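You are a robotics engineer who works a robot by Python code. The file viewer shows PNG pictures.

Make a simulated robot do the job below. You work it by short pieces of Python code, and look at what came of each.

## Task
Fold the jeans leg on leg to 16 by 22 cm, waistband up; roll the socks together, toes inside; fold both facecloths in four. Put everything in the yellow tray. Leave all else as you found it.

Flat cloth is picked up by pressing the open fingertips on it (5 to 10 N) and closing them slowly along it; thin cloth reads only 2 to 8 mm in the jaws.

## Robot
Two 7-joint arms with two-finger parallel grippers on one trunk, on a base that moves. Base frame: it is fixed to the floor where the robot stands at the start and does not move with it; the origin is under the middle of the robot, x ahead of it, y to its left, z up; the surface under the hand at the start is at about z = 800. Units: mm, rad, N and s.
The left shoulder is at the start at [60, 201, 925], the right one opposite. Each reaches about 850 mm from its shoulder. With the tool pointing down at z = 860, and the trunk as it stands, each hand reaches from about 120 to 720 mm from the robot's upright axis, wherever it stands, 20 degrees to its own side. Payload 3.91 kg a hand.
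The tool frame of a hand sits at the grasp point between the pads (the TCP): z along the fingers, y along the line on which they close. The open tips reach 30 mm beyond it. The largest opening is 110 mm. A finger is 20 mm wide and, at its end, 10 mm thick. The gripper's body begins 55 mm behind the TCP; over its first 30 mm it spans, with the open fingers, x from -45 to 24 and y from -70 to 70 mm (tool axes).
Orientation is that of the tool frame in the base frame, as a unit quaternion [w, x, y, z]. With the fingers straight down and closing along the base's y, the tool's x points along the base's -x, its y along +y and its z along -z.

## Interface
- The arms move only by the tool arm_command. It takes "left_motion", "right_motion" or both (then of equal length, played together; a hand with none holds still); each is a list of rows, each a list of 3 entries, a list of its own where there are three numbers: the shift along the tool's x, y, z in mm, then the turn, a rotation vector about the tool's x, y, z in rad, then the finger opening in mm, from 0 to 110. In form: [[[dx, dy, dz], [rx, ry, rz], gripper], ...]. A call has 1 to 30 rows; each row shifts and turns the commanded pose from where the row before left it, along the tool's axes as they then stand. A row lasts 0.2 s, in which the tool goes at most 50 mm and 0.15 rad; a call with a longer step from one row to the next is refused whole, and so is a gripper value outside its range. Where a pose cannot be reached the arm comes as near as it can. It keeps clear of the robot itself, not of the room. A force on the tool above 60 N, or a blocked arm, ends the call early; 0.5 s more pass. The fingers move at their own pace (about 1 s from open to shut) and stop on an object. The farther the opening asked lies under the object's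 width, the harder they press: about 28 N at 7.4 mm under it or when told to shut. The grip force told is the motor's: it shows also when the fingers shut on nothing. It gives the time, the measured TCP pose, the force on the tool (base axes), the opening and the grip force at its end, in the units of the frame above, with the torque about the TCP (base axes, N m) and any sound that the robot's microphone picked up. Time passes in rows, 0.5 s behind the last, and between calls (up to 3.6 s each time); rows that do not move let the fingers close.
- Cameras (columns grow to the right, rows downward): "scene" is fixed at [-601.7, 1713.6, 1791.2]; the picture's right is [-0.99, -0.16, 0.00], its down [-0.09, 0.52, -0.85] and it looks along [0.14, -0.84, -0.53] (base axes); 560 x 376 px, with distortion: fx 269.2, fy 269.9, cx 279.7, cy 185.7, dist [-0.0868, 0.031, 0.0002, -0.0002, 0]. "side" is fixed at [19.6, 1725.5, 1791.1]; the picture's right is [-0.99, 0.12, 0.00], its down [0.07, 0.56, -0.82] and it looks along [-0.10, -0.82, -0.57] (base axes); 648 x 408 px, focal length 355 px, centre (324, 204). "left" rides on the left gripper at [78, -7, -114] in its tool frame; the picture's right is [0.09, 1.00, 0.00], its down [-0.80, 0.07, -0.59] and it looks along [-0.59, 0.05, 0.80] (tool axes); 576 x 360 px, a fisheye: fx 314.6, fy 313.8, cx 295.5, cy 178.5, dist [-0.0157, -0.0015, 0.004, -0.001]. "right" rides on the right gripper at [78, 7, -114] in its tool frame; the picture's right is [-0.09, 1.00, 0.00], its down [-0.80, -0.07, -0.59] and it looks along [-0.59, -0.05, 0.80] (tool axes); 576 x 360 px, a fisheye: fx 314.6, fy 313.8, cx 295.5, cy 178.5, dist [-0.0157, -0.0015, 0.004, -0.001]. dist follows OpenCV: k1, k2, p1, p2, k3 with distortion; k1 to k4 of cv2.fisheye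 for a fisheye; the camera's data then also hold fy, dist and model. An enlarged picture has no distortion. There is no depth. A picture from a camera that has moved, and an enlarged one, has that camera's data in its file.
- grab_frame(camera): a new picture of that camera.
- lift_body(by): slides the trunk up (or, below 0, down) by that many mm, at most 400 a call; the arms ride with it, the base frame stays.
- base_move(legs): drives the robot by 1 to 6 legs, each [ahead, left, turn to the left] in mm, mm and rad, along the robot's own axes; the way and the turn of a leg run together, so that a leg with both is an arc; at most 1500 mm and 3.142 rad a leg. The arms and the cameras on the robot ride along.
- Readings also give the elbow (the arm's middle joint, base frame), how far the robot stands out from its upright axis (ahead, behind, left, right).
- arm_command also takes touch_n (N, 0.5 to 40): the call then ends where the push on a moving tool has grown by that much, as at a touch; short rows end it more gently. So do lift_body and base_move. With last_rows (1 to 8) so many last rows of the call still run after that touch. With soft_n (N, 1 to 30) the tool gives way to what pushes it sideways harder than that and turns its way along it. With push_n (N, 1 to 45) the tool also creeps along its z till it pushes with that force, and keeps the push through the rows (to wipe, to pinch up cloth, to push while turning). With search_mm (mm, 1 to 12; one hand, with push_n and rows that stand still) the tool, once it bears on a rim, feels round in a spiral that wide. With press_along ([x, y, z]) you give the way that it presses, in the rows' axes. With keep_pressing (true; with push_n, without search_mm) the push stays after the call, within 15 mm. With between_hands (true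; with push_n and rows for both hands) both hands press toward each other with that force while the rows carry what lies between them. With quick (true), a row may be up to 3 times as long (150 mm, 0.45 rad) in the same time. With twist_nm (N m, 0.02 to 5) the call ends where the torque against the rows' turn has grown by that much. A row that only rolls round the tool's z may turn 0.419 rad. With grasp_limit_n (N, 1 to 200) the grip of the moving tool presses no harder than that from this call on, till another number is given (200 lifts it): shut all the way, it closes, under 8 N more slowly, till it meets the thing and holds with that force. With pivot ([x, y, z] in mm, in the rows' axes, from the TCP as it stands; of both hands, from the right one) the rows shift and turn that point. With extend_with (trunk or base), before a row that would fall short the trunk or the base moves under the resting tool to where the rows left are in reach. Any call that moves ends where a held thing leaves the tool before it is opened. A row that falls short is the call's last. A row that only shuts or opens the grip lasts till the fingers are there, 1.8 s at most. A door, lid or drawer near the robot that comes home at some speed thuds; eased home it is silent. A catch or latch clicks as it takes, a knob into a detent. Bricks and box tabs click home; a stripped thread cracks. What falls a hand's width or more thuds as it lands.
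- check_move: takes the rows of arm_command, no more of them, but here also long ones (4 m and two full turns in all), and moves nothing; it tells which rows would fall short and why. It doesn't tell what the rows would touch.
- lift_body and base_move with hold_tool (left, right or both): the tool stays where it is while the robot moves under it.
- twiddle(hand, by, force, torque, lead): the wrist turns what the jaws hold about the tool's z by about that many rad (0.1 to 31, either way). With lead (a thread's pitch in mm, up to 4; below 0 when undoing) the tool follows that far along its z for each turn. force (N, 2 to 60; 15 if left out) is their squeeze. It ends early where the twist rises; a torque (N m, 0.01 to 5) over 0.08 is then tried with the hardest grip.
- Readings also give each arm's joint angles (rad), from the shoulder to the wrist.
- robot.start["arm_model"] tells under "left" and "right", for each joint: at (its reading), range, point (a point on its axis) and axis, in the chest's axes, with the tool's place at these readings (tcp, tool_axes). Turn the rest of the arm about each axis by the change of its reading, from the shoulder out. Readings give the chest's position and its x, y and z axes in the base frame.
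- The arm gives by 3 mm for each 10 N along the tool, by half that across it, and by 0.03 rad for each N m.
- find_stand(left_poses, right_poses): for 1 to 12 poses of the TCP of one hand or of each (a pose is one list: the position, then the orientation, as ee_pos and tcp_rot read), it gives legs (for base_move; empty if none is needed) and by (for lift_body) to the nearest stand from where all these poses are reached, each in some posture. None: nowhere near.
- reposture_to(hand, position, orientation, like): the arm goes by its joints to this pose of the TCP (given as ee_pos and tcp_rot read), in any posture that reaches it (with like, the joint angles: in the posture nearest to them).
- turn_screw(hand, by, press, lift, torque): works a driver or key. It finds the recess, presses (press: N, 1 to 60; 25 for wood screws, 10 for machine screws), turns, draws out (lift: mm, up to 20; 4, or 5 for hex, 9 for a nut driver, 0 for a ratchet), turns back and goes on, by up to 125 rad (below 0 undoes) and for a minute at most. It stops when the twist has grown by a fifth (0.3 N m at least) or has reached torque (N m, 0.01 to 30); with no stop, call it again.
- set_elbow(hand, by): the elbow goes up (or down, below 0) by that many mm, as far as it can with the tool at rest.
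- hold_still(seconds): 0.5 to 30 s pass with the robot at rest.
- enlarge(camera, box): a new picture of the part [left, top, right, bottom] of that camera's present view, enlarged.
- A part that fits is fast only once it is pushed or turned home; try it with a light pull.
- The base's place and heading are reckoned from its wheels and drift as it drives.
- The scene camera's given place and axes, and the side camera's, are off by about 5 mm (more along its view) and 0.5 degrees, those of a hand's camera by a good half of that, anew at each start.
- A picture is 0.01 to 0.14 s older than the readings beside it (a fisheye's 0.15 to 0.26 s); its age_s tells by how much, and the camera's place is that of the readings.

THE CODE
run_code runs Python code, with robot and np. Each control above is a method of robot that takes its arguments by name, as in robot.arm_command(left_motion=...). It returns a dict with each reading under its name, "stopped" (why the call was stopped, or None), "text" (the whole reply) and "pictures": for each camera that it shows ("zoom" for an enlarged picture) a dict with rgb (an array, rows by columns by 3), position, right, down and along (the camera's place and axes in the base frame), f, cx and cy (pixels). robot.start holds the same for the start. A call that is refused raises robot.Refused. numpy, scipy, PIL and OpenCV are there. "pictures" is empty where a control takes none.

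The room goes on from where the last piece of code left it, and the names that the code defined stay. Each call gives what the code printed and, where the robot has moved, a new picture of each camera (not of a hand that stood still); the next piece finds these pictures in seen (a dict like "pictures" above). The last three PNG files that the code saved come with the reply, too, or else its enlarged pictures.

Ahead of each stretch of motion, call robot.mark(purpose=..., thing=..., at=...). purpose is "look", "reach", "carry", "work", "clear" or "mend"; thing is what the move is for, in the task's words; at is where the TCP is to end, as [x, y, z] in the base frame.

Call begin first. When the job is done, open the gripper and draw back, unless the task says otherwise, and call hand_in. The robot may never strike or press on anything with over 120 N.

Request:
begin()

```text
The code runs in /workdir/runs/start0.
time_s: 0.0
left_ee_pos: [303.0, 408.8, 1021.4]
left_tcp_rot: [0.0, 0.001, 1.0, -0.001]
left_contact_force: [0.0, 0.0, 0.0]
left_torque: [0.0, 0.0, 0.0]
left_gripper_width: 110.0
left_grasp_force: 0.2
left_joint angles: [0.356, -0.161, 0.0, 1.662, -0.326, 1.515, -0.361]
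left_elbow: [10.0, 298.0, 1244.0]
right_ee_pos: [511.9, 46.5, 1025.6]
right_tcp_rot: [-0.001, 0.0, 1.0, -0.001]
right_contact_force: [0.0, 0.0, 0.0]
right_torque: [0.0, 0.0, 0.0]
right_gripper_width: 110.0
right_grasp_force: 0.0
right_joint angles: [-0.716, 0.843, -0.182, 0.803, -0.157, 1.696, 0.576]
right_elbow: [251.0, -123.0, 1192.0]
trunk travel left (down, up): [-369.0, 221.0]
robot x, y, heading: [0.6, -4.9, 0.001]
stands out: [560.0, 290.0, 480.0, 300.0]
chest position: [1.4, 1.0, 924.3]
chest axes: [[1.0, 0.0, -0.0015], [0.0, 1.0, -0.0011], [0.0015, 0.0011, 1.0]]
at 0 s; pictures: scene, right, left, side
```

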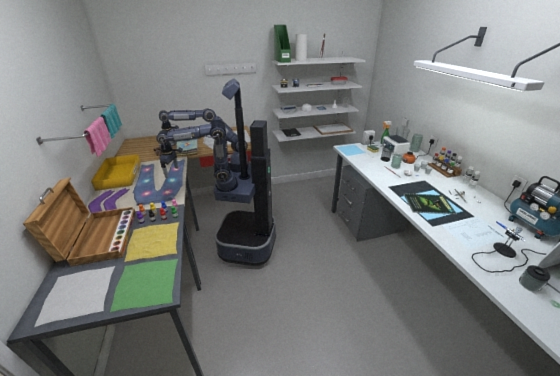

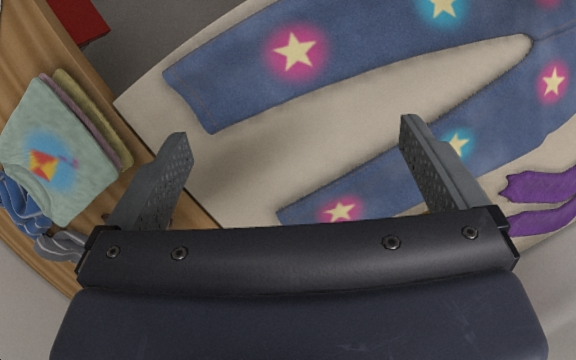

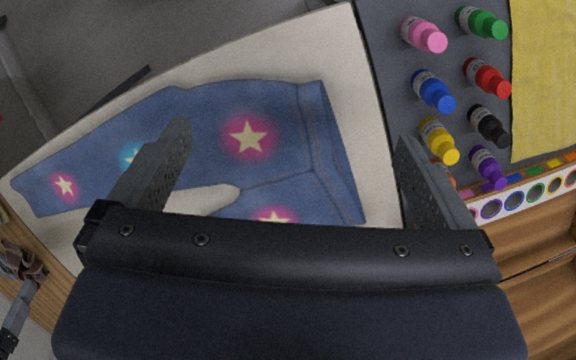

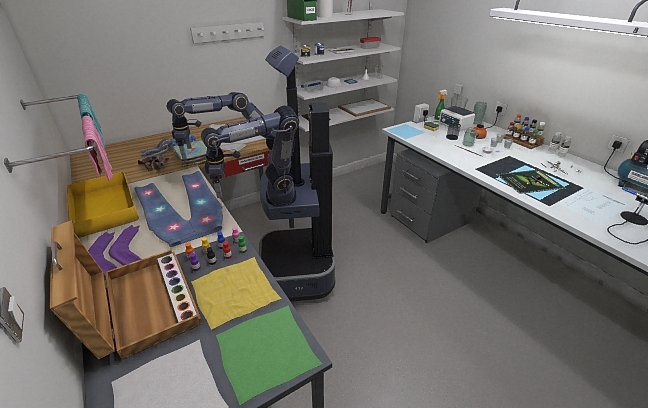

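```python
import numpy as np, cv2
from PIL import Image
print(robot.start.keys())
for k,v in robot.start['pictures'].items():
    print(k,{a:(b if a!='rgb' else b.shape) for a,b in v.items()})
print(robot.start['arm_model'])
r=robot.enlarge(camera='side',box=[0,80,280,290]); Image.fromarray(r['pictures']['zoom']['rgb']).save('a.png')
print({a:(b if a!='rgb' else b.shape) for a,b in r['pictures']['zoom'].items()})
r=robot.enlarge(camera='side',box=[60,230,350,408]); Image.fromarray(r['pictures']['zoom']['rgb']).save('b.png')
r=robot.enlarge(camera='scene',box=[0,80,260,340]); Image.fromarray(r['pictures']['zoom']['rgb']).save('c.png')
```

```text
dict_keys(['stopped', 'text', 'time_s', 'left_ee_pos', 'left_tcp_rot', 'left_contact_force', 'left_torque', 'left_gripper_width', 'left_grasp_force', 'left_joint angles', 'left_elbow', 'right_ee_pos', 'right_tcp_rot', 'right_contact_force', 'right_torque', 'right_gripper_width', 'right_grasp_force', 'right_joint angles', 'right_elbow', 'trunk travel left (down, up)', 'robot x, y, heading', 'stands out', 'chest position', 'chest axes', 'pictures', 'arm_model'])
scene {'position': array([-601.7, 1713.6, 1791.2]), 'right': array([-0.9865, -0.1635,  0.    ]), 'down': array([-0.0861,  0.5198, -0.8499]), 'along': array([ 0.1389, -0.8385, -0.5269]), 'f': 269.2, 'cx': 279.7, 'cy': 185.7, 'fy': 269.9, 'dist': array([-0.0868,  0.031 ,  0.0002, -0.0002,  0.    ]), 'model': 'radial', 'age_s': 0.082, 'rgb': (376, 560, 3)}
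right {'position': array([ 433.9,   54.1, 1139.7]), 'right': array([ 0.0885,  0.9961, -0.003 ]), 'down': array([ 0.8017, -0.0695,  0.5938]), 'along': array([ 0.5912, -0.055 , -0.8047]), 'f': 314.6, 'cx': 295.5, 'cy': 178.5, 'fy': 313.8, 'dist': array([-0.0157, -0.0015,  0.004 , -0.001 ]), 'model': 'fisheye', 'age_s': 0.22, 'rgb': (360, 576, 3)}
left {'position': array([ 224.5,  401.1, 1133.6]), 'right': array([-0.0867,  0.9962, -0.003 ]), 'down': array([0.8009, 0.0715, 0.5945]), 'along': array([ 0.5925,  0.0491, -0.8042]), 'f': 314.6, 'cx': 295.5, 'cy': 178.5, 'fy': 313.8, 'dist': array([-0.0157, -0.0015,  0.004 , -0.001 ]), 'model': 'fisheye', 'age_s': 0.173, 'rgb': (360, 576, 3)}
side {'position': array([  19.6, 1725.5, 1791.1]), 'right': array([-0.9929,  0.1189,  0.    ]), 'down': array([ 0.0674,  0.563 , -0.8237]), 'along': array([-0.0979, -0.8178, -0.5671]), 'f': 355.4, 'cx': 324.0, 'cy': 204.0, 'age_s': 0.097, 'rgb': (408, 648, 3)}
{'left': {'at': [0.35675, -0.16005, -0.00035, 1.66138, -0.32673, 1.51495, -0.36076], 'range': [[-2.25147, 2.25147], [-1.46608, 2.05949], [-2.56563, 2.56563], [0.03491, 2.6529], [-2.86234, 2.86234], [-2.00713, 2.00713], [-3.00197, 3.00197]], 'point': [[58.9, 145.4, -150.7], [58.6, 200.4, 0.5], [43.4, 229.3, 96.5], [7.7, 296.8, 320.5], [101.0, 331.9, 315.2], [299.4, 406.5, 304.0], [299.6, 406.5, 234.0]], 'axis': [[-0.0014, 0.3419, 0.9397], [-0.3488, 0.8805, -0.3209], [0.1507, -0.2853, -0.9466], [-0.3491, 0.8804, -0.3209], [-0.9348, -0.3514, 0.0527], [-0.3519, 0.936, -0.0005], [-0.0032, -0.0007, 1.0]], 'slides': [False, False, False, False, False, False, False], 'tcp': [300.0, 406.6, 99.0], 'tool_axes': [[-1.0, 0.0012, -0.0032], [0.0012, 1.0, 0.0007], [0.0032, 0.0007, -1.0]]}, 'right': {'at': [-0.71506, 0.84369, -0.18221, 0.8032, -0.15673,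 1.69663, 0.57561], 'range': [[-2.25147, 2.25147], [-1.46608, 2.05949], [-2.56563, 2.56563], [0.03491, 2.6529], [-2.86234, 2.86234], [-2.00713, 2.00713], [-3.00197, 3.00197]], 'point': [[58.9, -147.0, -151.0], [58.6, -202.4, 0.1], [115.7, -178.9, 80.6], [248.9, -124.2, 268.3], [332.0, -70.3, 281.0], [508.6, 44.2, 308.0], [508.7, 44.2, 238.0]], 'axis': [[0.0014, 0.3439, -0.939], [-0.656, 0.709, 0.2587], [0.5629, 0.2313, 0.7935], [-0.5541, 0.818, 0.1546], [0.8322, 0.5396, 0.1274], [-0.544, 0.8391, -0.0002], [0.0018, 0.0009, -1.0]], 'slides': [False, False, False, False, False, False, False], 'tcp': [508.9, 44.3, 103.0], 'tool_axes': [[-1.0, 0.0003, -0.0018], [0.0003, 1.0, 0.0009], [0.0018, 0.0009, -1.0]]}}
{'position': array([  19.6, 1725.5, 1791.1]), 'right': array([-0.9929,  0.1189,  0.    ]), 'down': array([ 0.0674,  0.563 , -0.8237]), 'along': array([-0.0979, -0.8178, -0.5671]), 'f': 690.5, 'cx': 629.5, 'cy': 240.9, 'age_s': 0.097, 'rgb': (408, 648, 3)}
at 0 s; pictures: a.png, b.png, c.png
```

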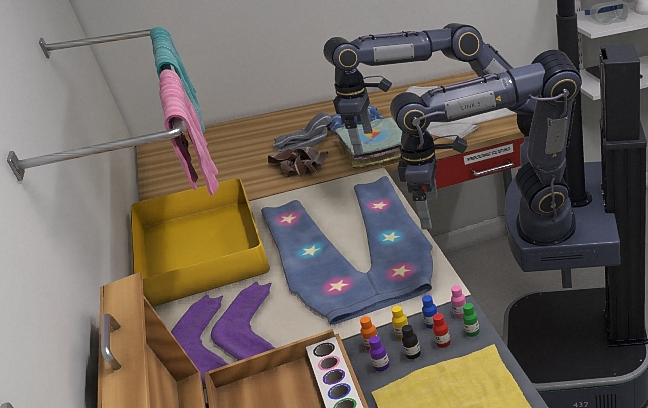

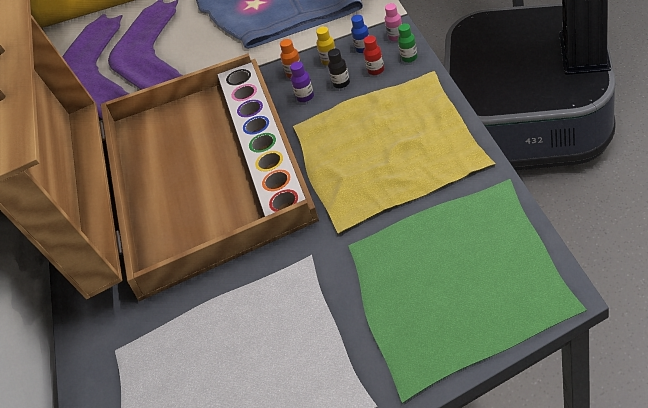

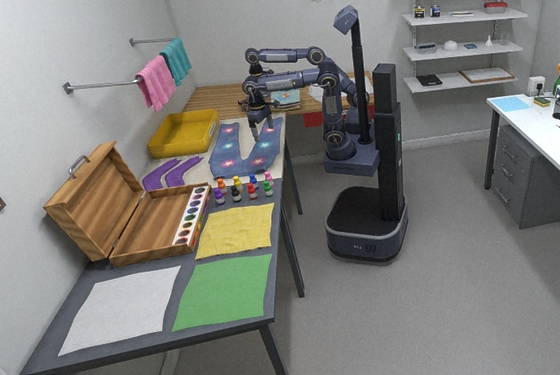

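```python
def zoom(cam,box,name):
    r=robot.enlarge(camera=cam,box=box); p=r['pictures']['zoom']; Image.fromarray(p['rgb']).save(name); return p
zoom('side',[180,250,300,335],'a.png')
zoom('side',[200,300,340,408],'b.png')
zoom('side',[100,330,240,408],'c.png')
```

```text
at 0 s; pictures: a.png, b.png, c.png
```

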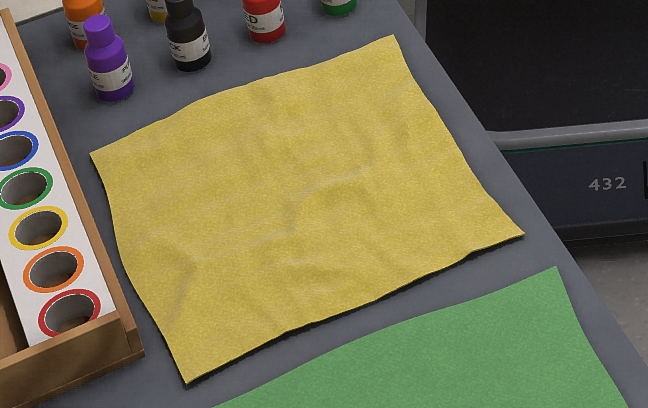

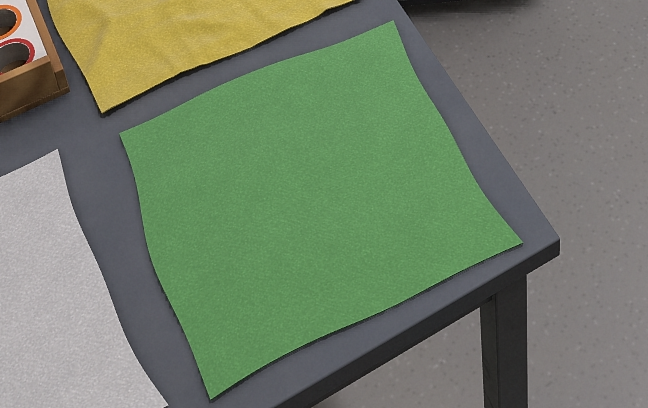

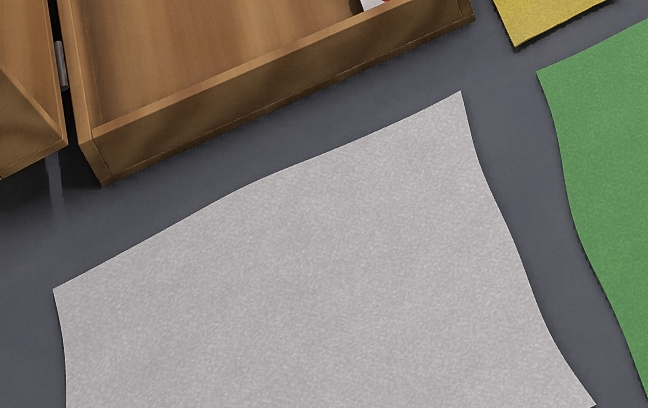

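```python
zoom('side',[20,85,170,190],'a.png')
zoom('side',[120,110,270,200],'b.png')
zoom('scene',[60,90,150,165],'c.png')
```

```text
at 0 s; pictures: a.png, b.png, c.png
```

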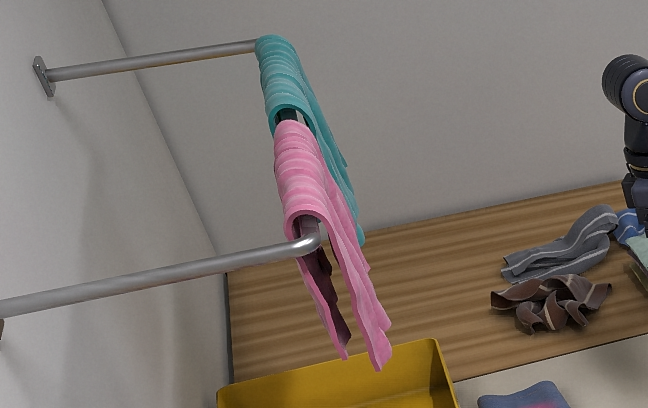

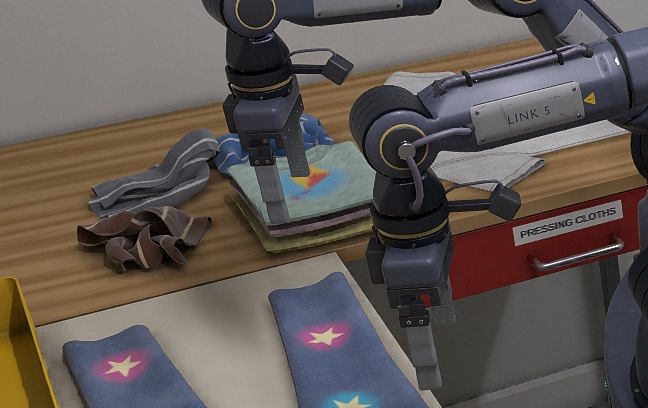

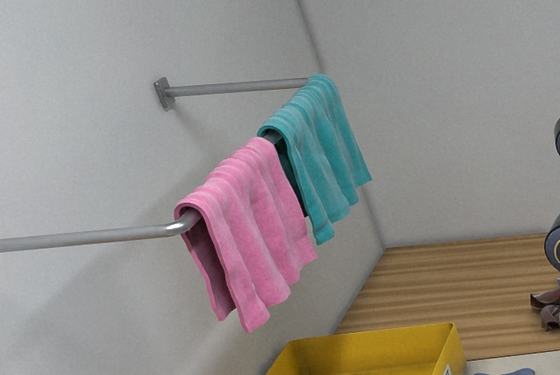

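```python
def ray(p,u,v):
    x=(u-p['cx'])/p['f']; y=(v-p['cy'])/p.get('fy',p['f'])
    m=p.get('model')
    if m=='fisheye':
        q=cv2.fisheye.undistortPoints(np.array([[[x,y]]],float),np.eye(3),np.array(p['dist'],float))[0,0]; x,y=q
    elif m=='radial':
        q=cv2.undistortPoints(np.array([[[x,y]]],float),np.eye(3),np.array(p['dist'],float))[0,0]; x,y=q
    d=x*np.array(p['right'])+y*np.array(p['down'])+np.array(p['along'])
    return np.array(p['position'],float),d/np.linalg.norm(d)
def onz(p,u,v,z=800):
    o,d=ray(p,u,v); return o+d*(z-o[2])/d[2]
def proj(p,P):
    P=np.asarray(P,float); sh=P.shape[:-1]; Q=P.reshape(-1,3)-np.array(p['position'])
    X=Q@np.array(p['right']);Y=Q@np.array(p['down']);Z=Q@np.array(p['along'])
    m=p.get('model')
    if m=='fisheye':
        r=np.hypot(X,Y)+1e-9; th=np.arctan2(r,Z); k=p['dist']
        td=th*(1+k[0]*th**2+k[1]*th**4+k[2]*th**6+k[3]*th**8); x=X/r*td;y=Y/r*td
        x[th>1.45]=1e3
    else:
        x=X/Z;y=Y/Z
        if m=='radial':
            k1,k2,p1,p2,k3=p['dist']; r2=x*x+y*y; s=1+k1*r2+k2*r2**2+k3*r2**3
            x,y=x*s+2*p1*x*y+p2*(r2+2*x*x), y*s+p1*(r2+2*y*y)+2*p2*x*y
        x[Z<=0]=1e3
    return np.stack([x*p['f']+p['cx'],y*p.get('fy',p['f'])+p['cy']],-1).reshape(sh+(2,))
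def tri(obs):
    A=np.zeros((3,3));b=np.zeros(3);R=[]
    for p,u,v in obs:
        o,d=ray(p,u,v);M=np.eye(3)-np.outer(d,d);A+=M;b+=M@o;R.append((o,M))
    X=np.linalg.solve(A,b); return X,[float(np.linalg.norm(M@(X-o))) for o,M in R]
def top(p,xr,yr,z=800,s=1.5,name=None,grid=50):
    # picture: up = +x, left = +y
    H=int((xr[1]-xr[0])*s);W=int((yr[1]-yr[0])*s)
    xs=xr[1]-(np.arange(H)+.5)/s; ys=yr[1]-(np.arange(W)+.5)/s
    P=np.stack(list(np.meshgrid(xs,ys,indexing='ij'))+[np.full((H,W),z)],-1)
    uv=proj(p,P).astype(np.float32)
    im=cv2.remap(p['rgb'],uv[...,0],uv[...,1],cv2.INTER_CUBIC)
    im=np.ascontiguousarray(im)
    if grid:
        ov=im.copy()
        for x in range(int(np.ceil(xr[0]/grid))*grid,int(xr[1])+1,grid):
            r=int((xr[1]-x)*s);cv2.line(ov,(0,r),(W,r),(255,255,255),1)
        for y in range(int(np.ceil(yr[0]/grid))*grid,int(yr[1])+1,grid):
            c=int((yr[1]-y)*s);cv2.line(ov,(c,0),(c,H),(255,255,255),1)
        im=cv2.addWeighted(im,.75,ov,.25,0)
        for x in range(int(np.ceil(xr[0]/grid))*grid,int(xr[1])+1,grid):
            r=int((xr[1]-x)*s);cv2.putText(im,str(x),(2,r-2),0,.38,(255,255,0),1)
        for y in range(int(np.ceil(yr[0]/grid))*grid,int(yr[1])+1,grid):
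            c=int((yr[1]-y)*s);cv2.putText(im,str(y),(c+2,H-4),0,.38,(255,255,0),1)
    if name: Image.fromarray(im).save(name)
    return im
S0=robot.start['pictures']
pz=zoom('side',[40,150,360,408],'z.png')
top(pz,(150,1100),(-300,1400),s=0.8,name='a.png',grid=100)
pc=zoom('scene',[0,130,220,350],'z.png')
top(pc,(150,1100),(-300,1400),s=0.8,name='b.png',grid=100)
pz=zoom('scene',[80,140,200,220],'c.png')
```

```text
at 0 s; pictures: z.png, b.png, c.png
```

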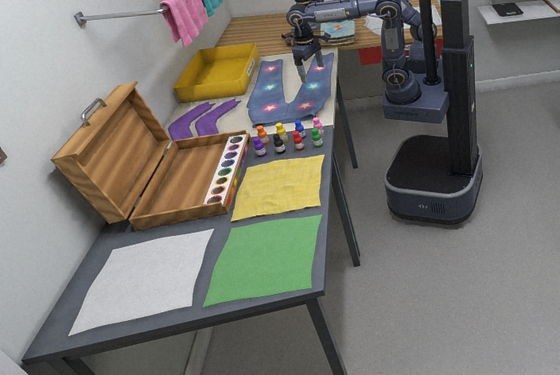

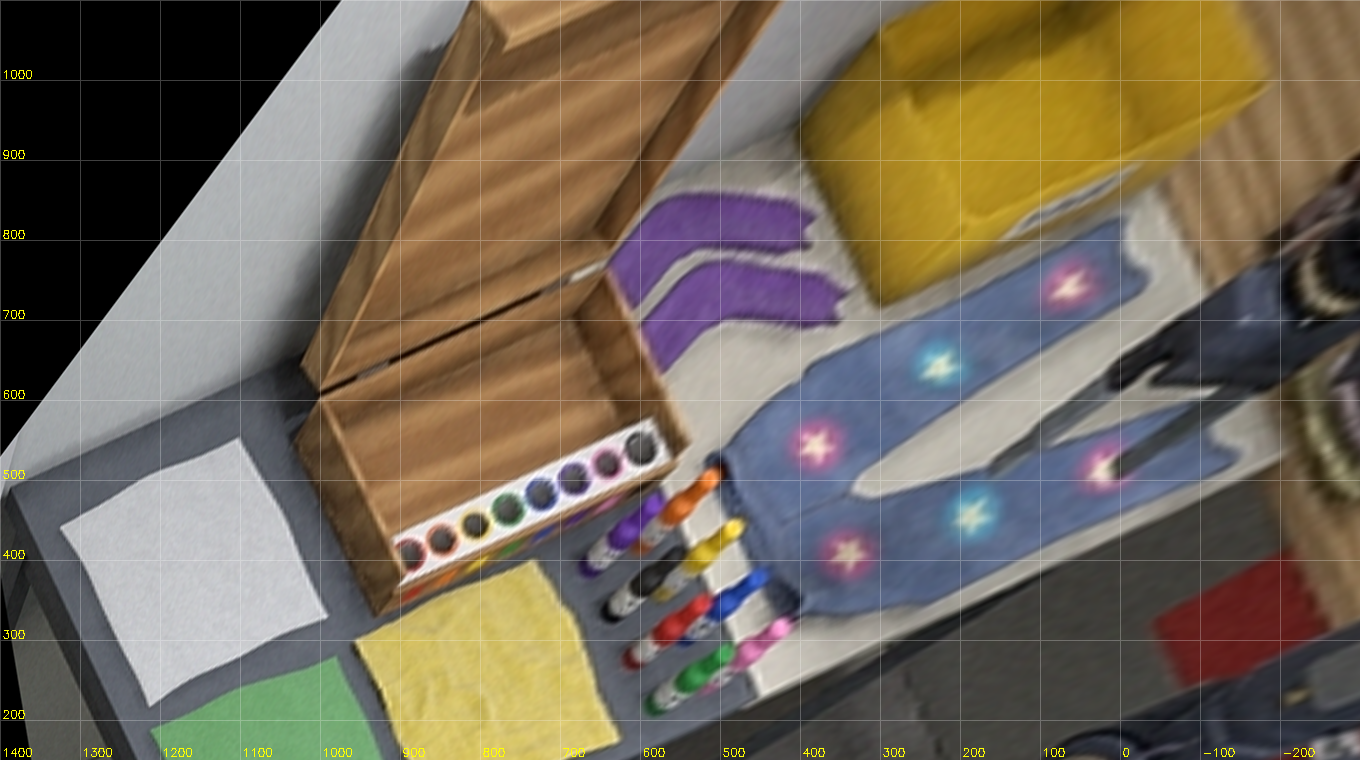

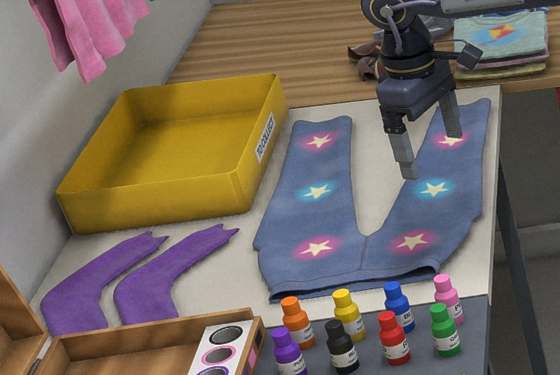

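```python
pa=zoom('side',[55,88,145,185],'a.png')
pb=zoom('scene',[70,98,135,160],'b.png')
pc=zoom('side',[180,280,288,348],'c.png')
print(pa['f'],pb['f'],pc['f'])
```

```text
1494.9 1537.6 2132.5
at 0 s; pictures: a.png, b.png, c.png
```

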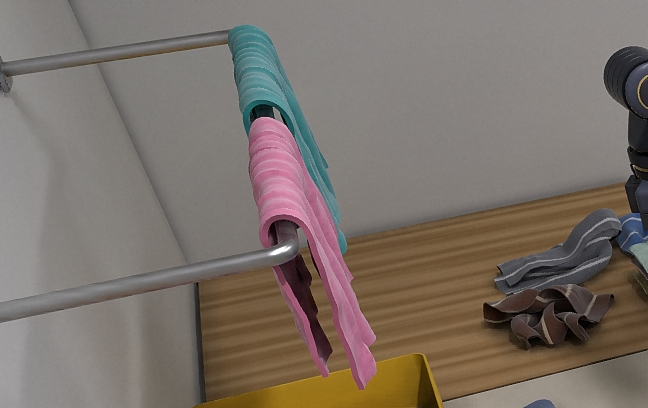

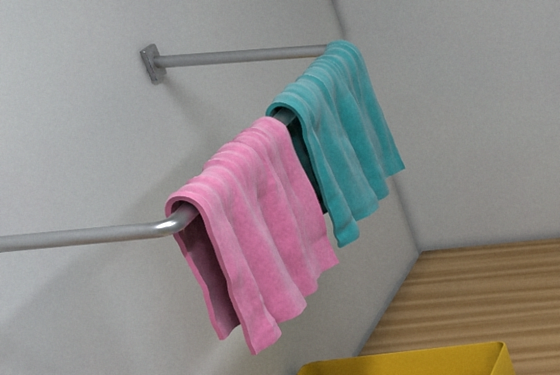

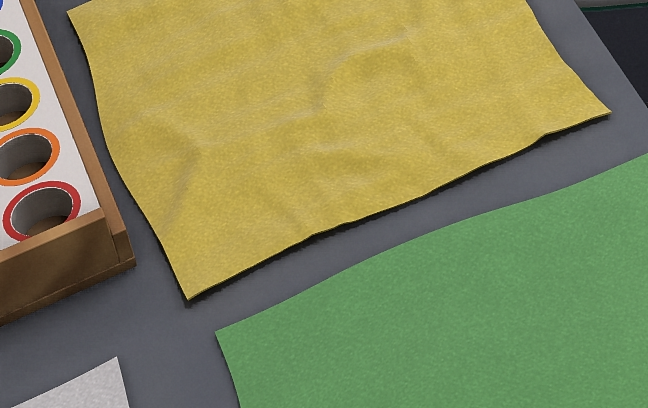

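```python
np.set_printoptions(precision=1,suppress=True)
for n,a,b in [('pink front near corner',(361,389),(254,354)),('pink back near corner',(326,377),(222,340)),('pink front far',(375,340),(338,263)),
              ('pink top near',(283,214),(184,193)),('pink top far',(266,118),(268,118)),('teal top near',(262,101),(282,104)),('teal top far',(245,27),(342,42)),
              ('teal front near',(343,253),(341,247)),('teal front far',(328,167),(404,168)),('elbow near',(290,250),(172,226)),('bracket far',(4,72),(152,63))]:
    X,e=tri([(pa,*a),(pb,*b)]);print(n,X,np.array(e))
ps=S0['side'];pS=S0['scene']
p1=zoom('side',[100,240,350,408],'a.png');p2=zoom('scene',[20,215,200,335],'b.png')
```

```text
pink front near corner [ 651.3  550.1 1144.7] [3.1 3.1]
pink back near corner [ 669.2  560.6 1163.3] [2.7 2.7]
pink front far [ 702.2  380.6 1136. ] [32.6 32.6]
pink top near [ 658.6  547.7 1304.6] [3.7 3.7]
pink top far [ 765.3  318.4 1300.8] [2.7 2.7]
teal top near [ 788.2  270.8 1300.5] [2.7 2.7]
teal top far [ 901.7   33.6 1301. ] [3.7 3.7]
teal front near [ 758.6  291.  1150.1] [0.2 0.2]
teal front far [ 869.1   38.7 1145.9] [4.2 4.2]
elbow near [ 643.4  586.  1289.4] [2.5 2.5]
bracket far [1107.2  104.5 1285.3] [3.7 3.7]
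at 0 s; pictures: a.png, b.png
```

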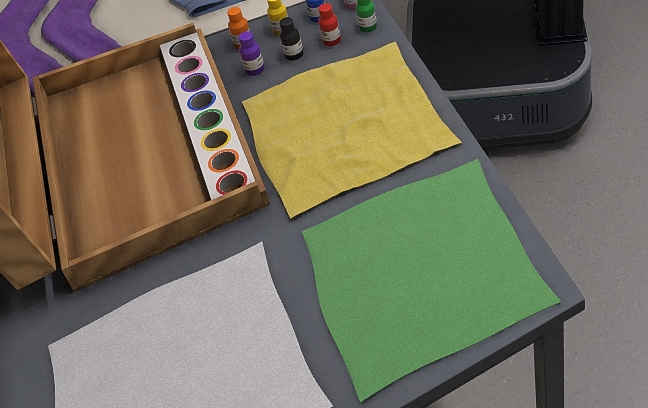

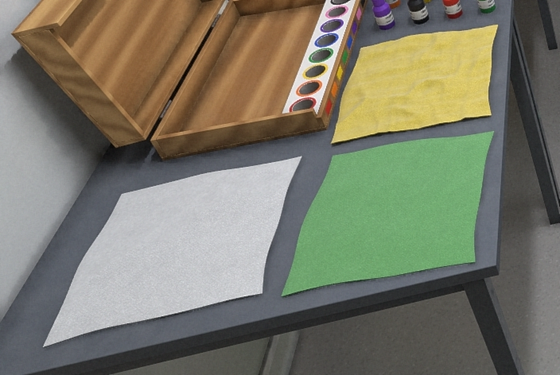

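```python
pts={}
for n,a,b in [('y1',(242,101),(336,48)),('y2',(396,42),(498,25)),('y3',(461,144),(489,116)),('y4',(290,218),(331,143)),
              ('g1',(302,232),(333,155)),('g2',(478,159),(493,131)),('g3',(560,302),(475,262)),('g4',(360,402),(281,296)),
              ('w1',(49,345),(121,194)),('w2',(262,241),(302,156)),('w3',(333,406),(262,293)),('tab',(584,299),(498,265))]:
    X,e=tri([(p1,*a),(p2,*b)]);pts[n]=X;print(n,X,np.array(e))
for a,b in ['y1 y2'.split(),'y2 y3'.split(),'y3 y4'.split(),'y4 y1'.split(),'g1 g2'.split(),'g2 g3'.split(),'g3 g4'.split(),'g4 g1'.split(),'w1 w2'.split(),'w2 w3'.split()]:
    print(a,b,np.linalg.norm(pts[a]-pts[b]))
zoom('side',[230,320,290,358],'a.png');zoom('side',[75,115,120,160],'b.png');zoom('side',[200,270,260,308],'c.png')
```

```text
y1 [377.2 805.9 862.9] [0.6 0.6]
y2 [173.2 625.8 792.6] [3.8 3.8]
y3 [ 69.2 859.5 794.8] [3.6 3.6]
y4 [301.  958.  793.3] [3.7 3.7]
g1 [282.9 979.3 790.7] [4.3 4.3]
g2 [ 45.4 890.6 795.3] [3.5 3.5]
g3 [ -46.9 1121.7  792.7] [3. 3.]
g4 [ 189.  1214.   793.8] [3.1 3.1]
w1 [ 561.4 1101.   788.9] [3.2 3.2]
w2 [333.8 987.1 789.1] [3.3 3.3]
w3 [ 218.8 1214.   792.7] [3.3 3.3]
tab [ -77.6 1116.3  784.8] [3.2 3.2]
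y1 y2 281.1076346793248
y2 y3 255.7603149055897
y3 y4 251.89517544613437
y4 y1 183.81385751965107
g1 g2 253.57966665932548
g2 g3 248.83536996759673
g3 g4 253.3507313799078
g4 g1 252.7412248588156
w1 w2 254.44456572227205
w2 w3 254.3621241162814
at 0 s; pictures: a.png, b.png, c.png
```

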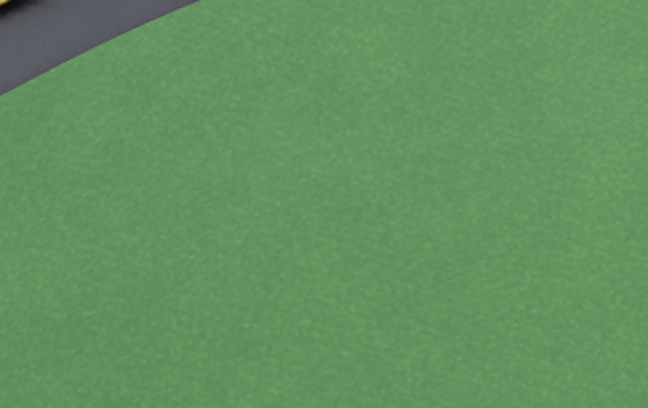

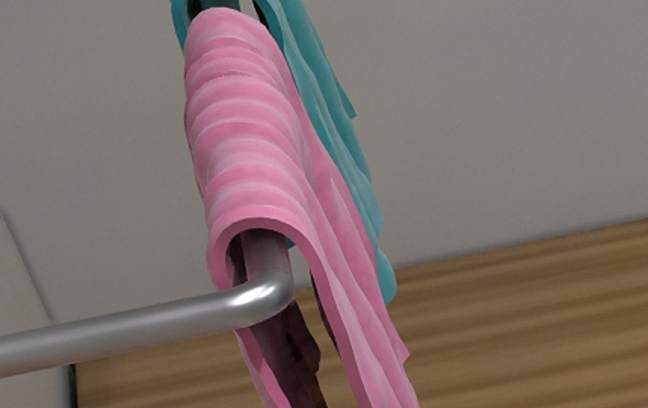

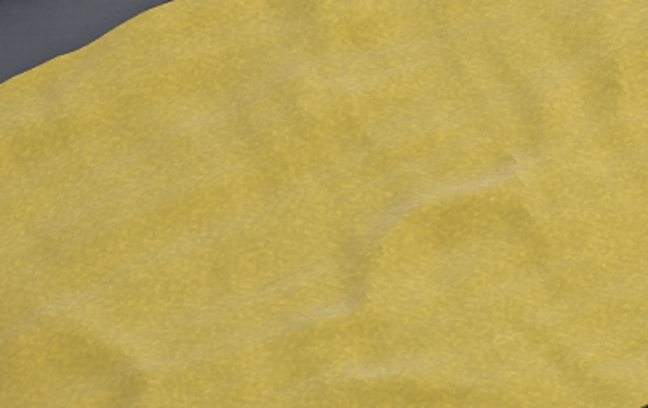

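```python
pj=zoom('side',[125,165,235,255],'a.png')
pk=zoom('side',[75,212,155,280],'b.png')
pl=zoom('side',[150,205,230,255],'c.png')
```

```text
at 0 s; pictures: a.png, b.png, c.png
```

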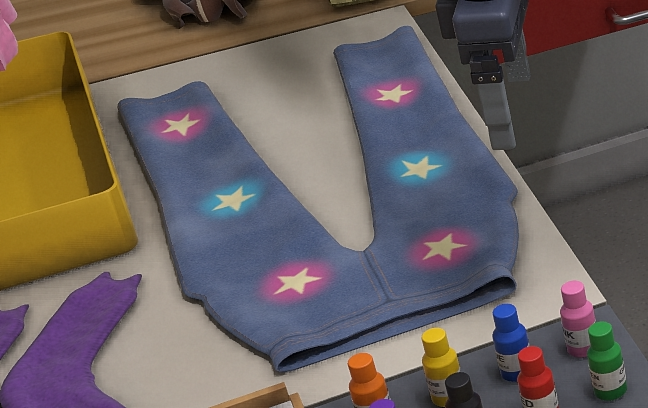

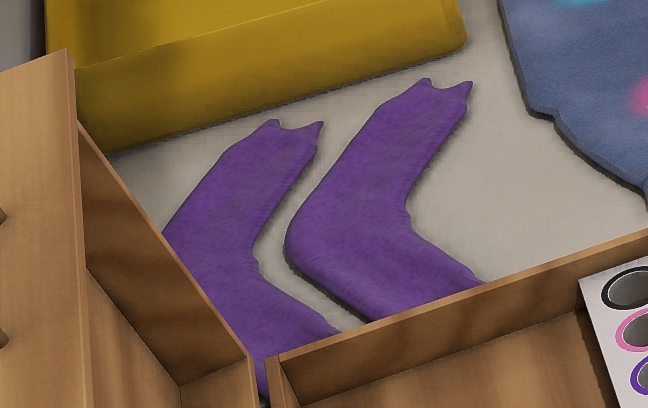

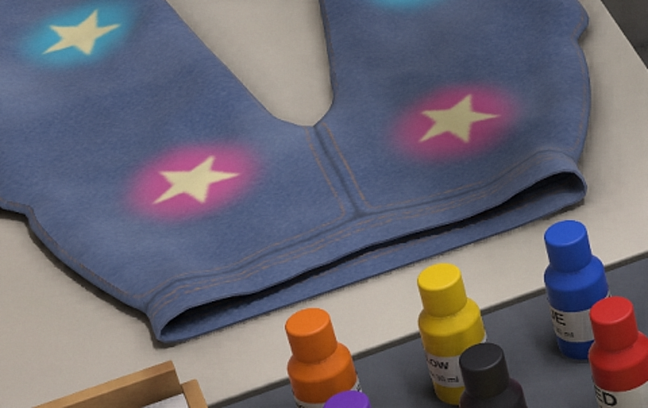

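```python
pL=S0['left'];pR=S0['right']
def big(p,name,k=2.2):
    Image.fromarray(cv2.resize(p['rgb'],None,fx=k,fy=k,interpolation=cv2.INTER_CUBIC)).save(name)
top(pL,(180,760),(-250,700),s=1.3,name='a.png')
top(pR,(330,950),(-350,620),s=1.3,name='b.png')
pz=zoom('side',[55,160,260,290],'z.png')
top(pz,(180,1080),(-250,700),s=1.1,name='c.png')
```

```text
at 0 s; pictures: b.png, z.png, c.png
```

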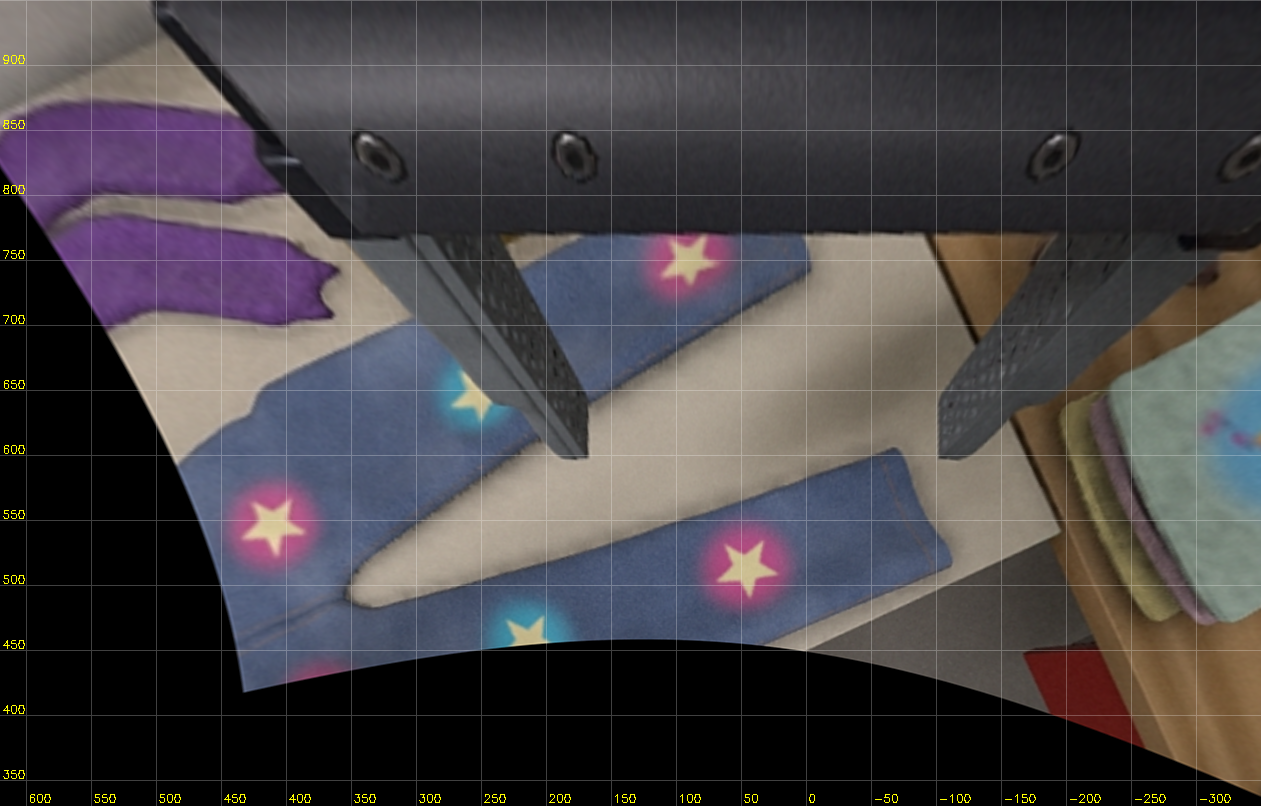

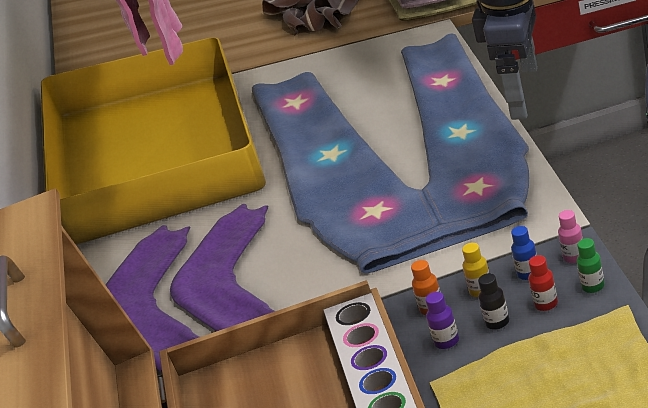

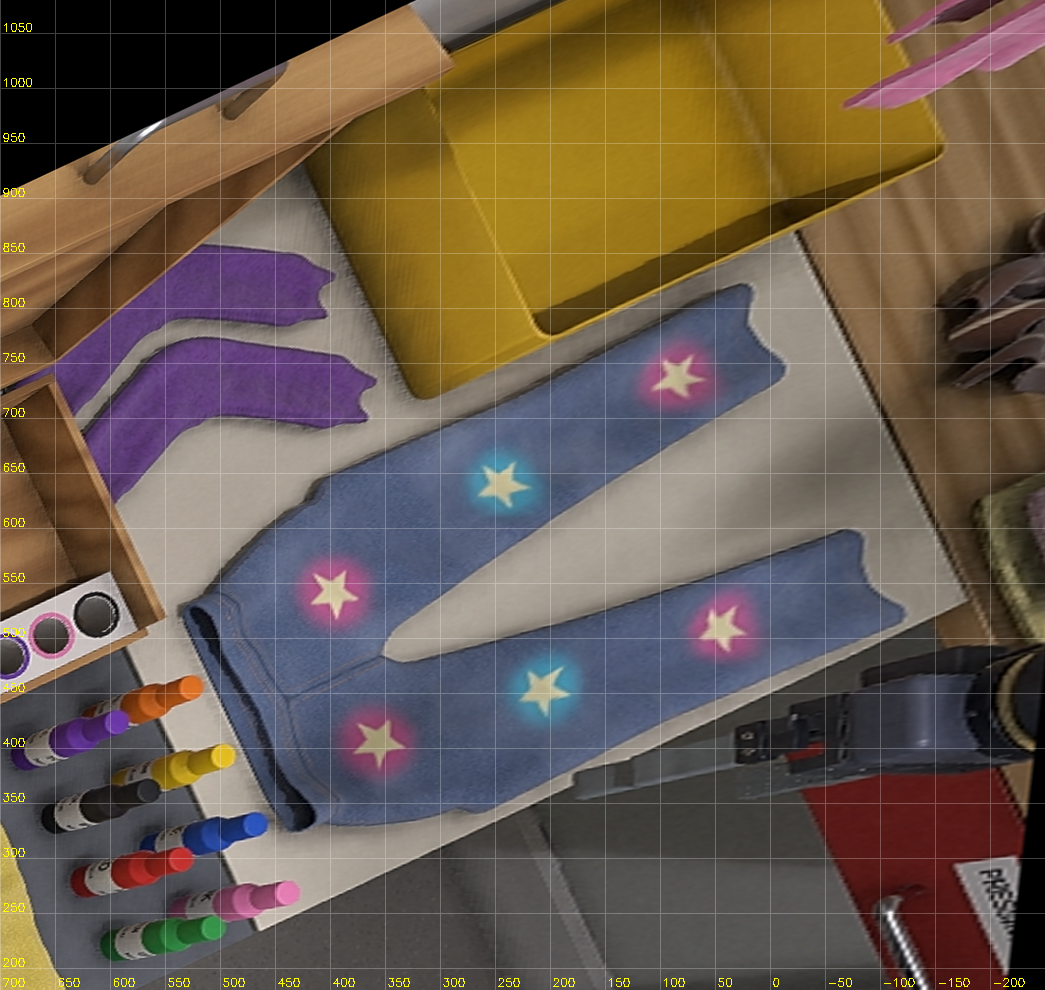

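```python
TH=np.radians(25.0)
RT=np.array([[np.cos(TH),-np.sin(TH),0],[np.sin(TH),np.cos(TH),0],[0,0,1]])
def B(u,v=None,z=None):
    P=np.array(u,float) if v is None else np.array([u,v,z],float)
    return P@RT.T
def T(P): return np.asarray(P,float)@RT
def topT(p,ur,vr,z=800,s=1.5,name=None,grid=50):
    q=dict(p)
    for k in ['position','right','down','along']: q[k]=T(p[k])
    return top(q,ur,vr,z,s,name,grid)
def onT(p,u,v,z=800): return T(onz(p,u,v,z))
topT(pL,(350,800),(-420,520),s=1.4,name='a.png')
topT(pR,(350,1070),(-450,400),s=1.4,name='b.png')
topT(pz,(350,1100),(-450,450),s=1.3,name='c.png')
print(T(robot.start['left_ee_pos']),T(robot.start['right_ee_pos']))
```

```text
[ 447.4  242.4 1021.4] [ 483.6 -174.2 1025.6]
at 0 s; pictures: a.png, b.png, c.png
```

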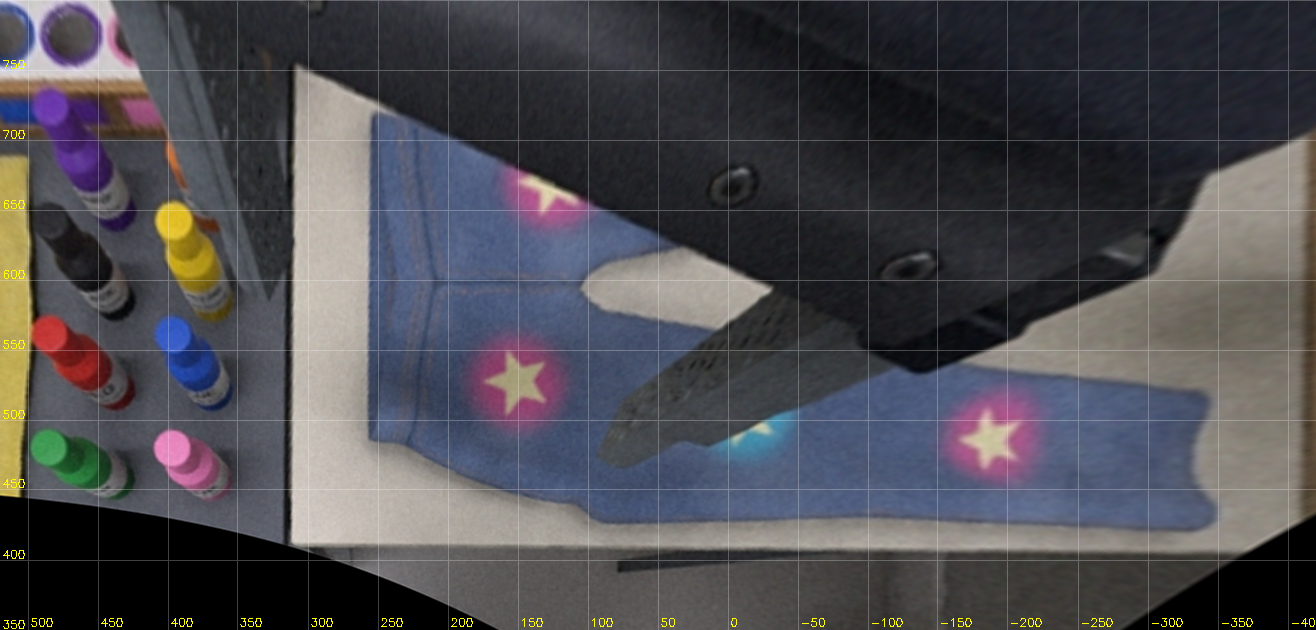

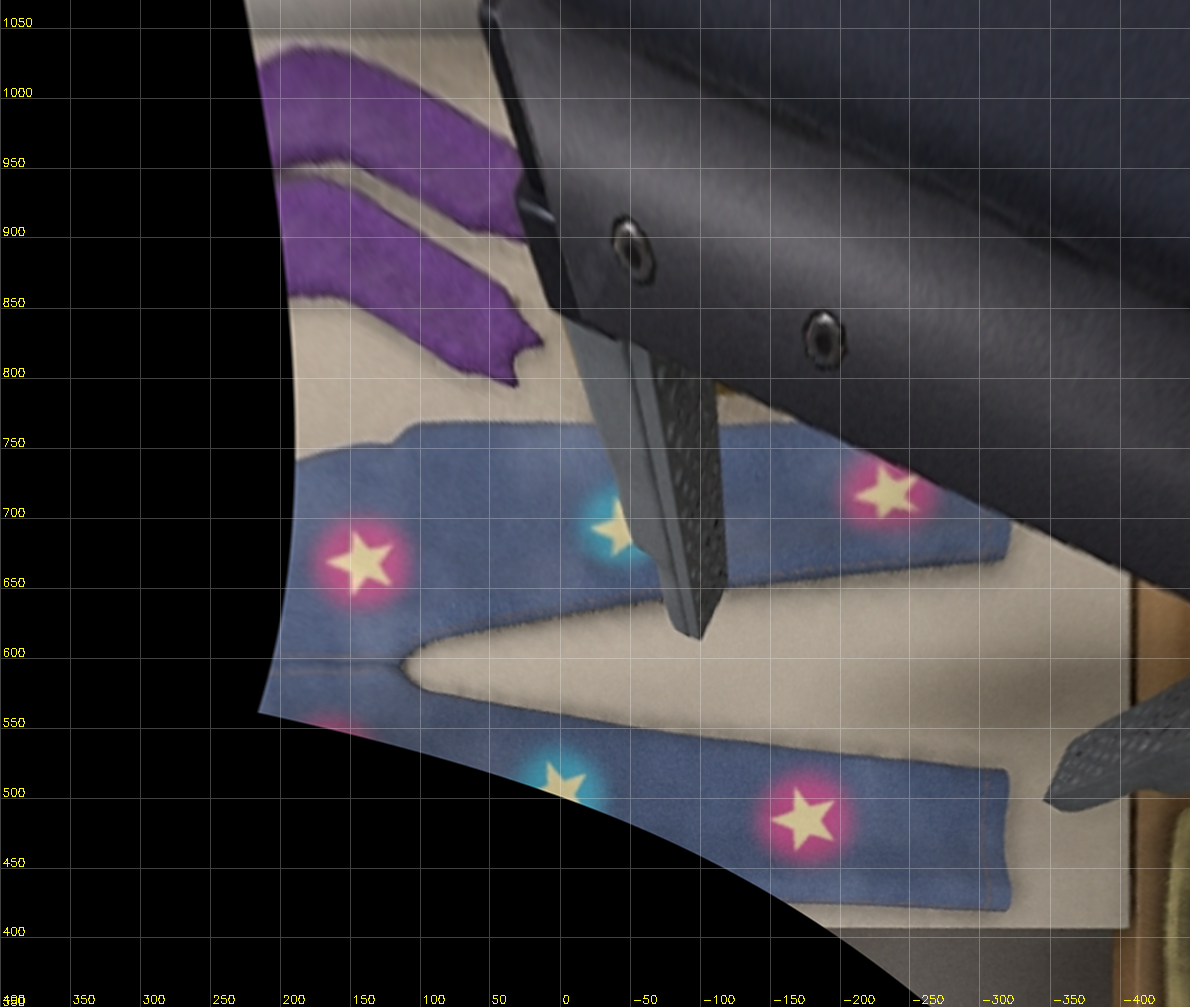

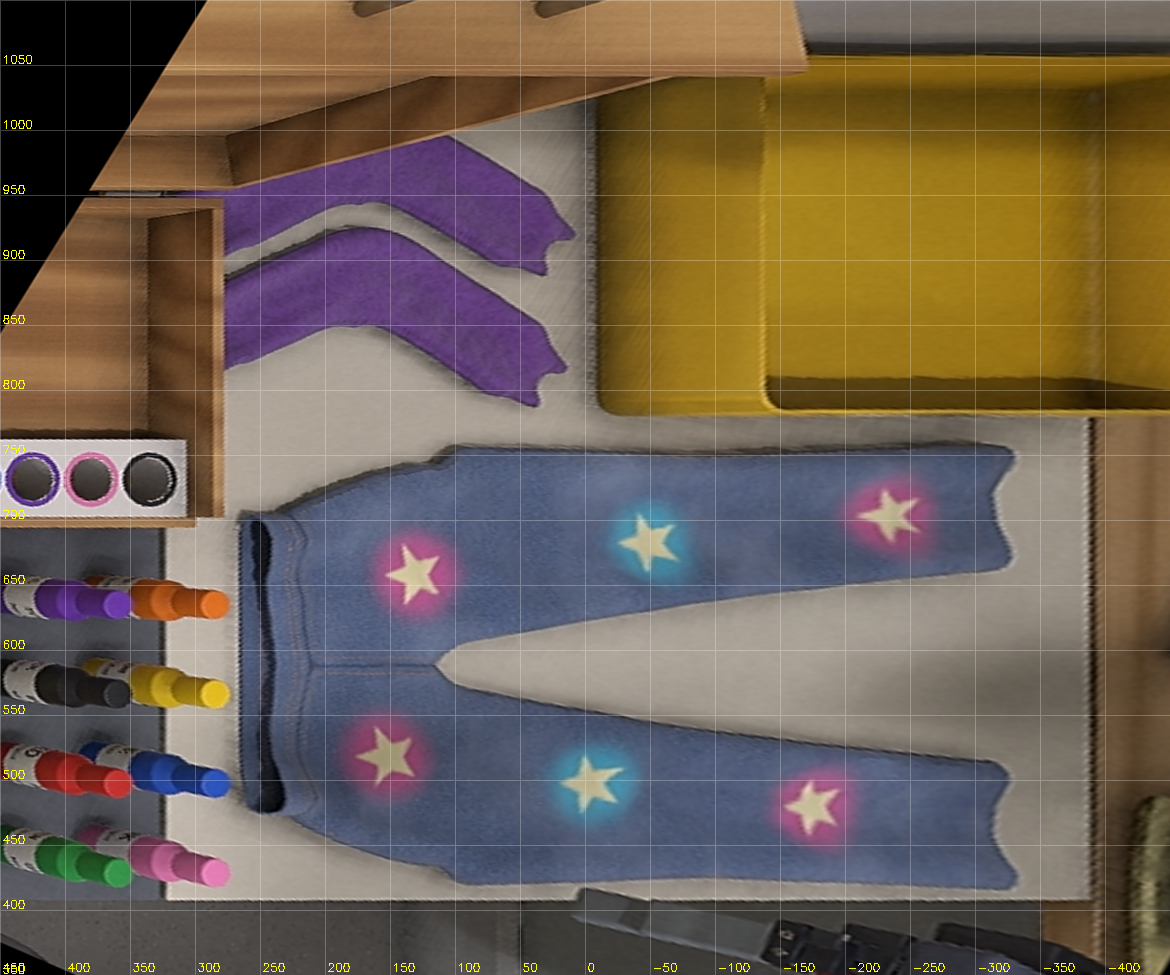

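```python
zoom('side',[0,275,90,350],'a.png');zoom('side',[200,110,300,180],'b.png');zoom('scene',[150,120,260,190],'c.png')
```

```text
at 0 s; pictures: a.png, b.png, c.png
```

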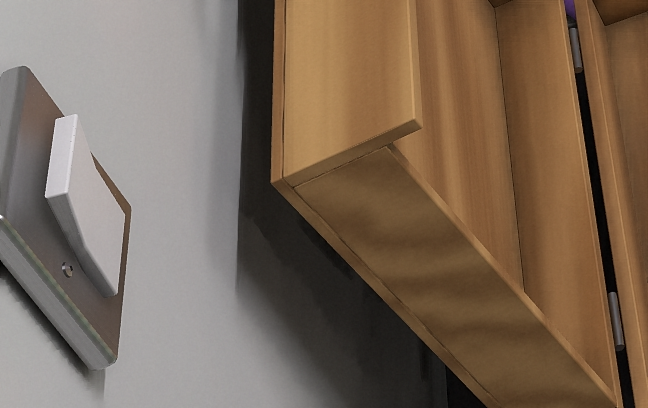

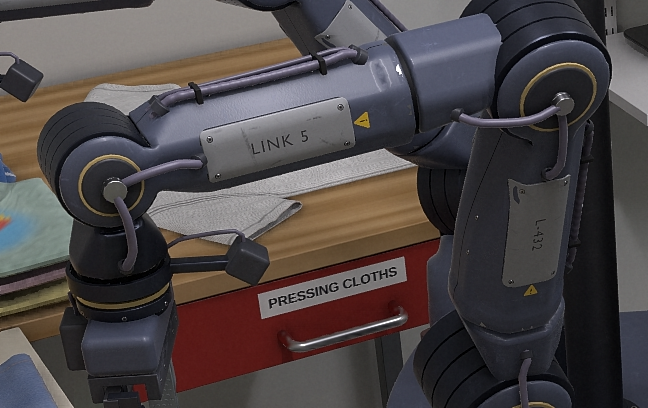

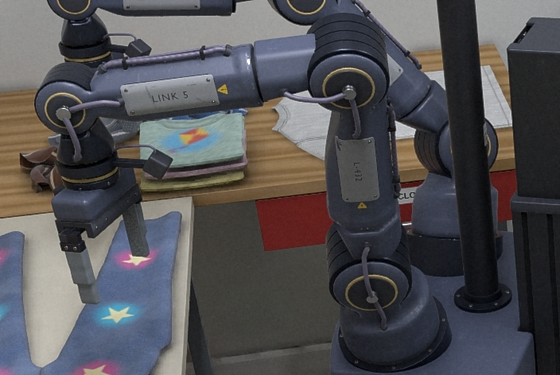

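```python
zoom('scene',[90,245,150,290],'a.png');zoom('scene',[78,110,118,158],'b.png');zoom('scene',[80,180,140,225],'c.png')
```

```text
at 0 s; pictures: a.png, b.png, c.png
```

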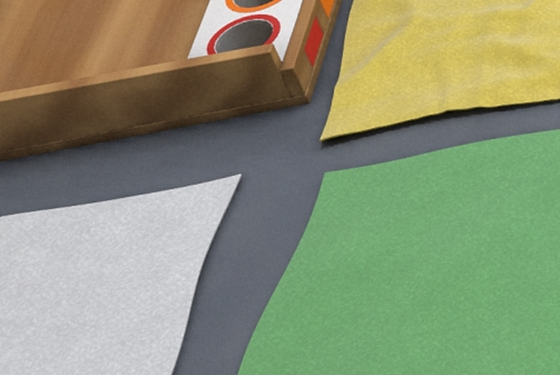

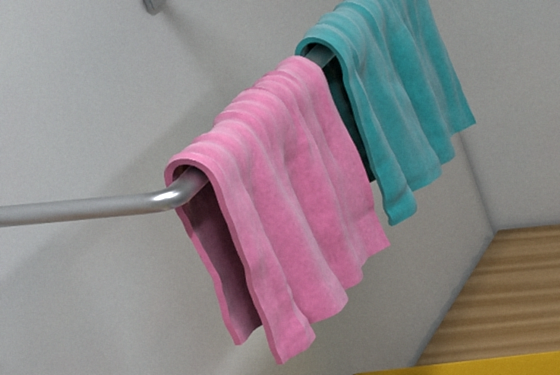

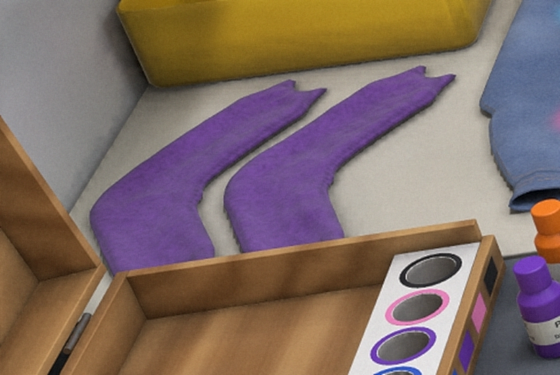

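```python
REFBOX={'rail':('scene',[78,100,130,158]),'green':('side',[205,295,335,408]),'yellow':('side',[185,252,290,332]),'socks':('side',[80,218,150,275]),'white':('scene',[30,260,120,330]),'rail2':('side',[65,90,125,182])}
REF={k:robot.enlarge(camera=c,box=b)['pictures']['zoom'] for k,(c,b) in REFBOX.items()}
q1=zoom('side',[215,130,405,320],'a.png');q2=zoom('scene',[160,140,310,300],'b.png')
q3=zoom('scene',[85,145,150,195],'c.png')
```

```text
at 0 s; pictures: a.png, b.png, c.png
```

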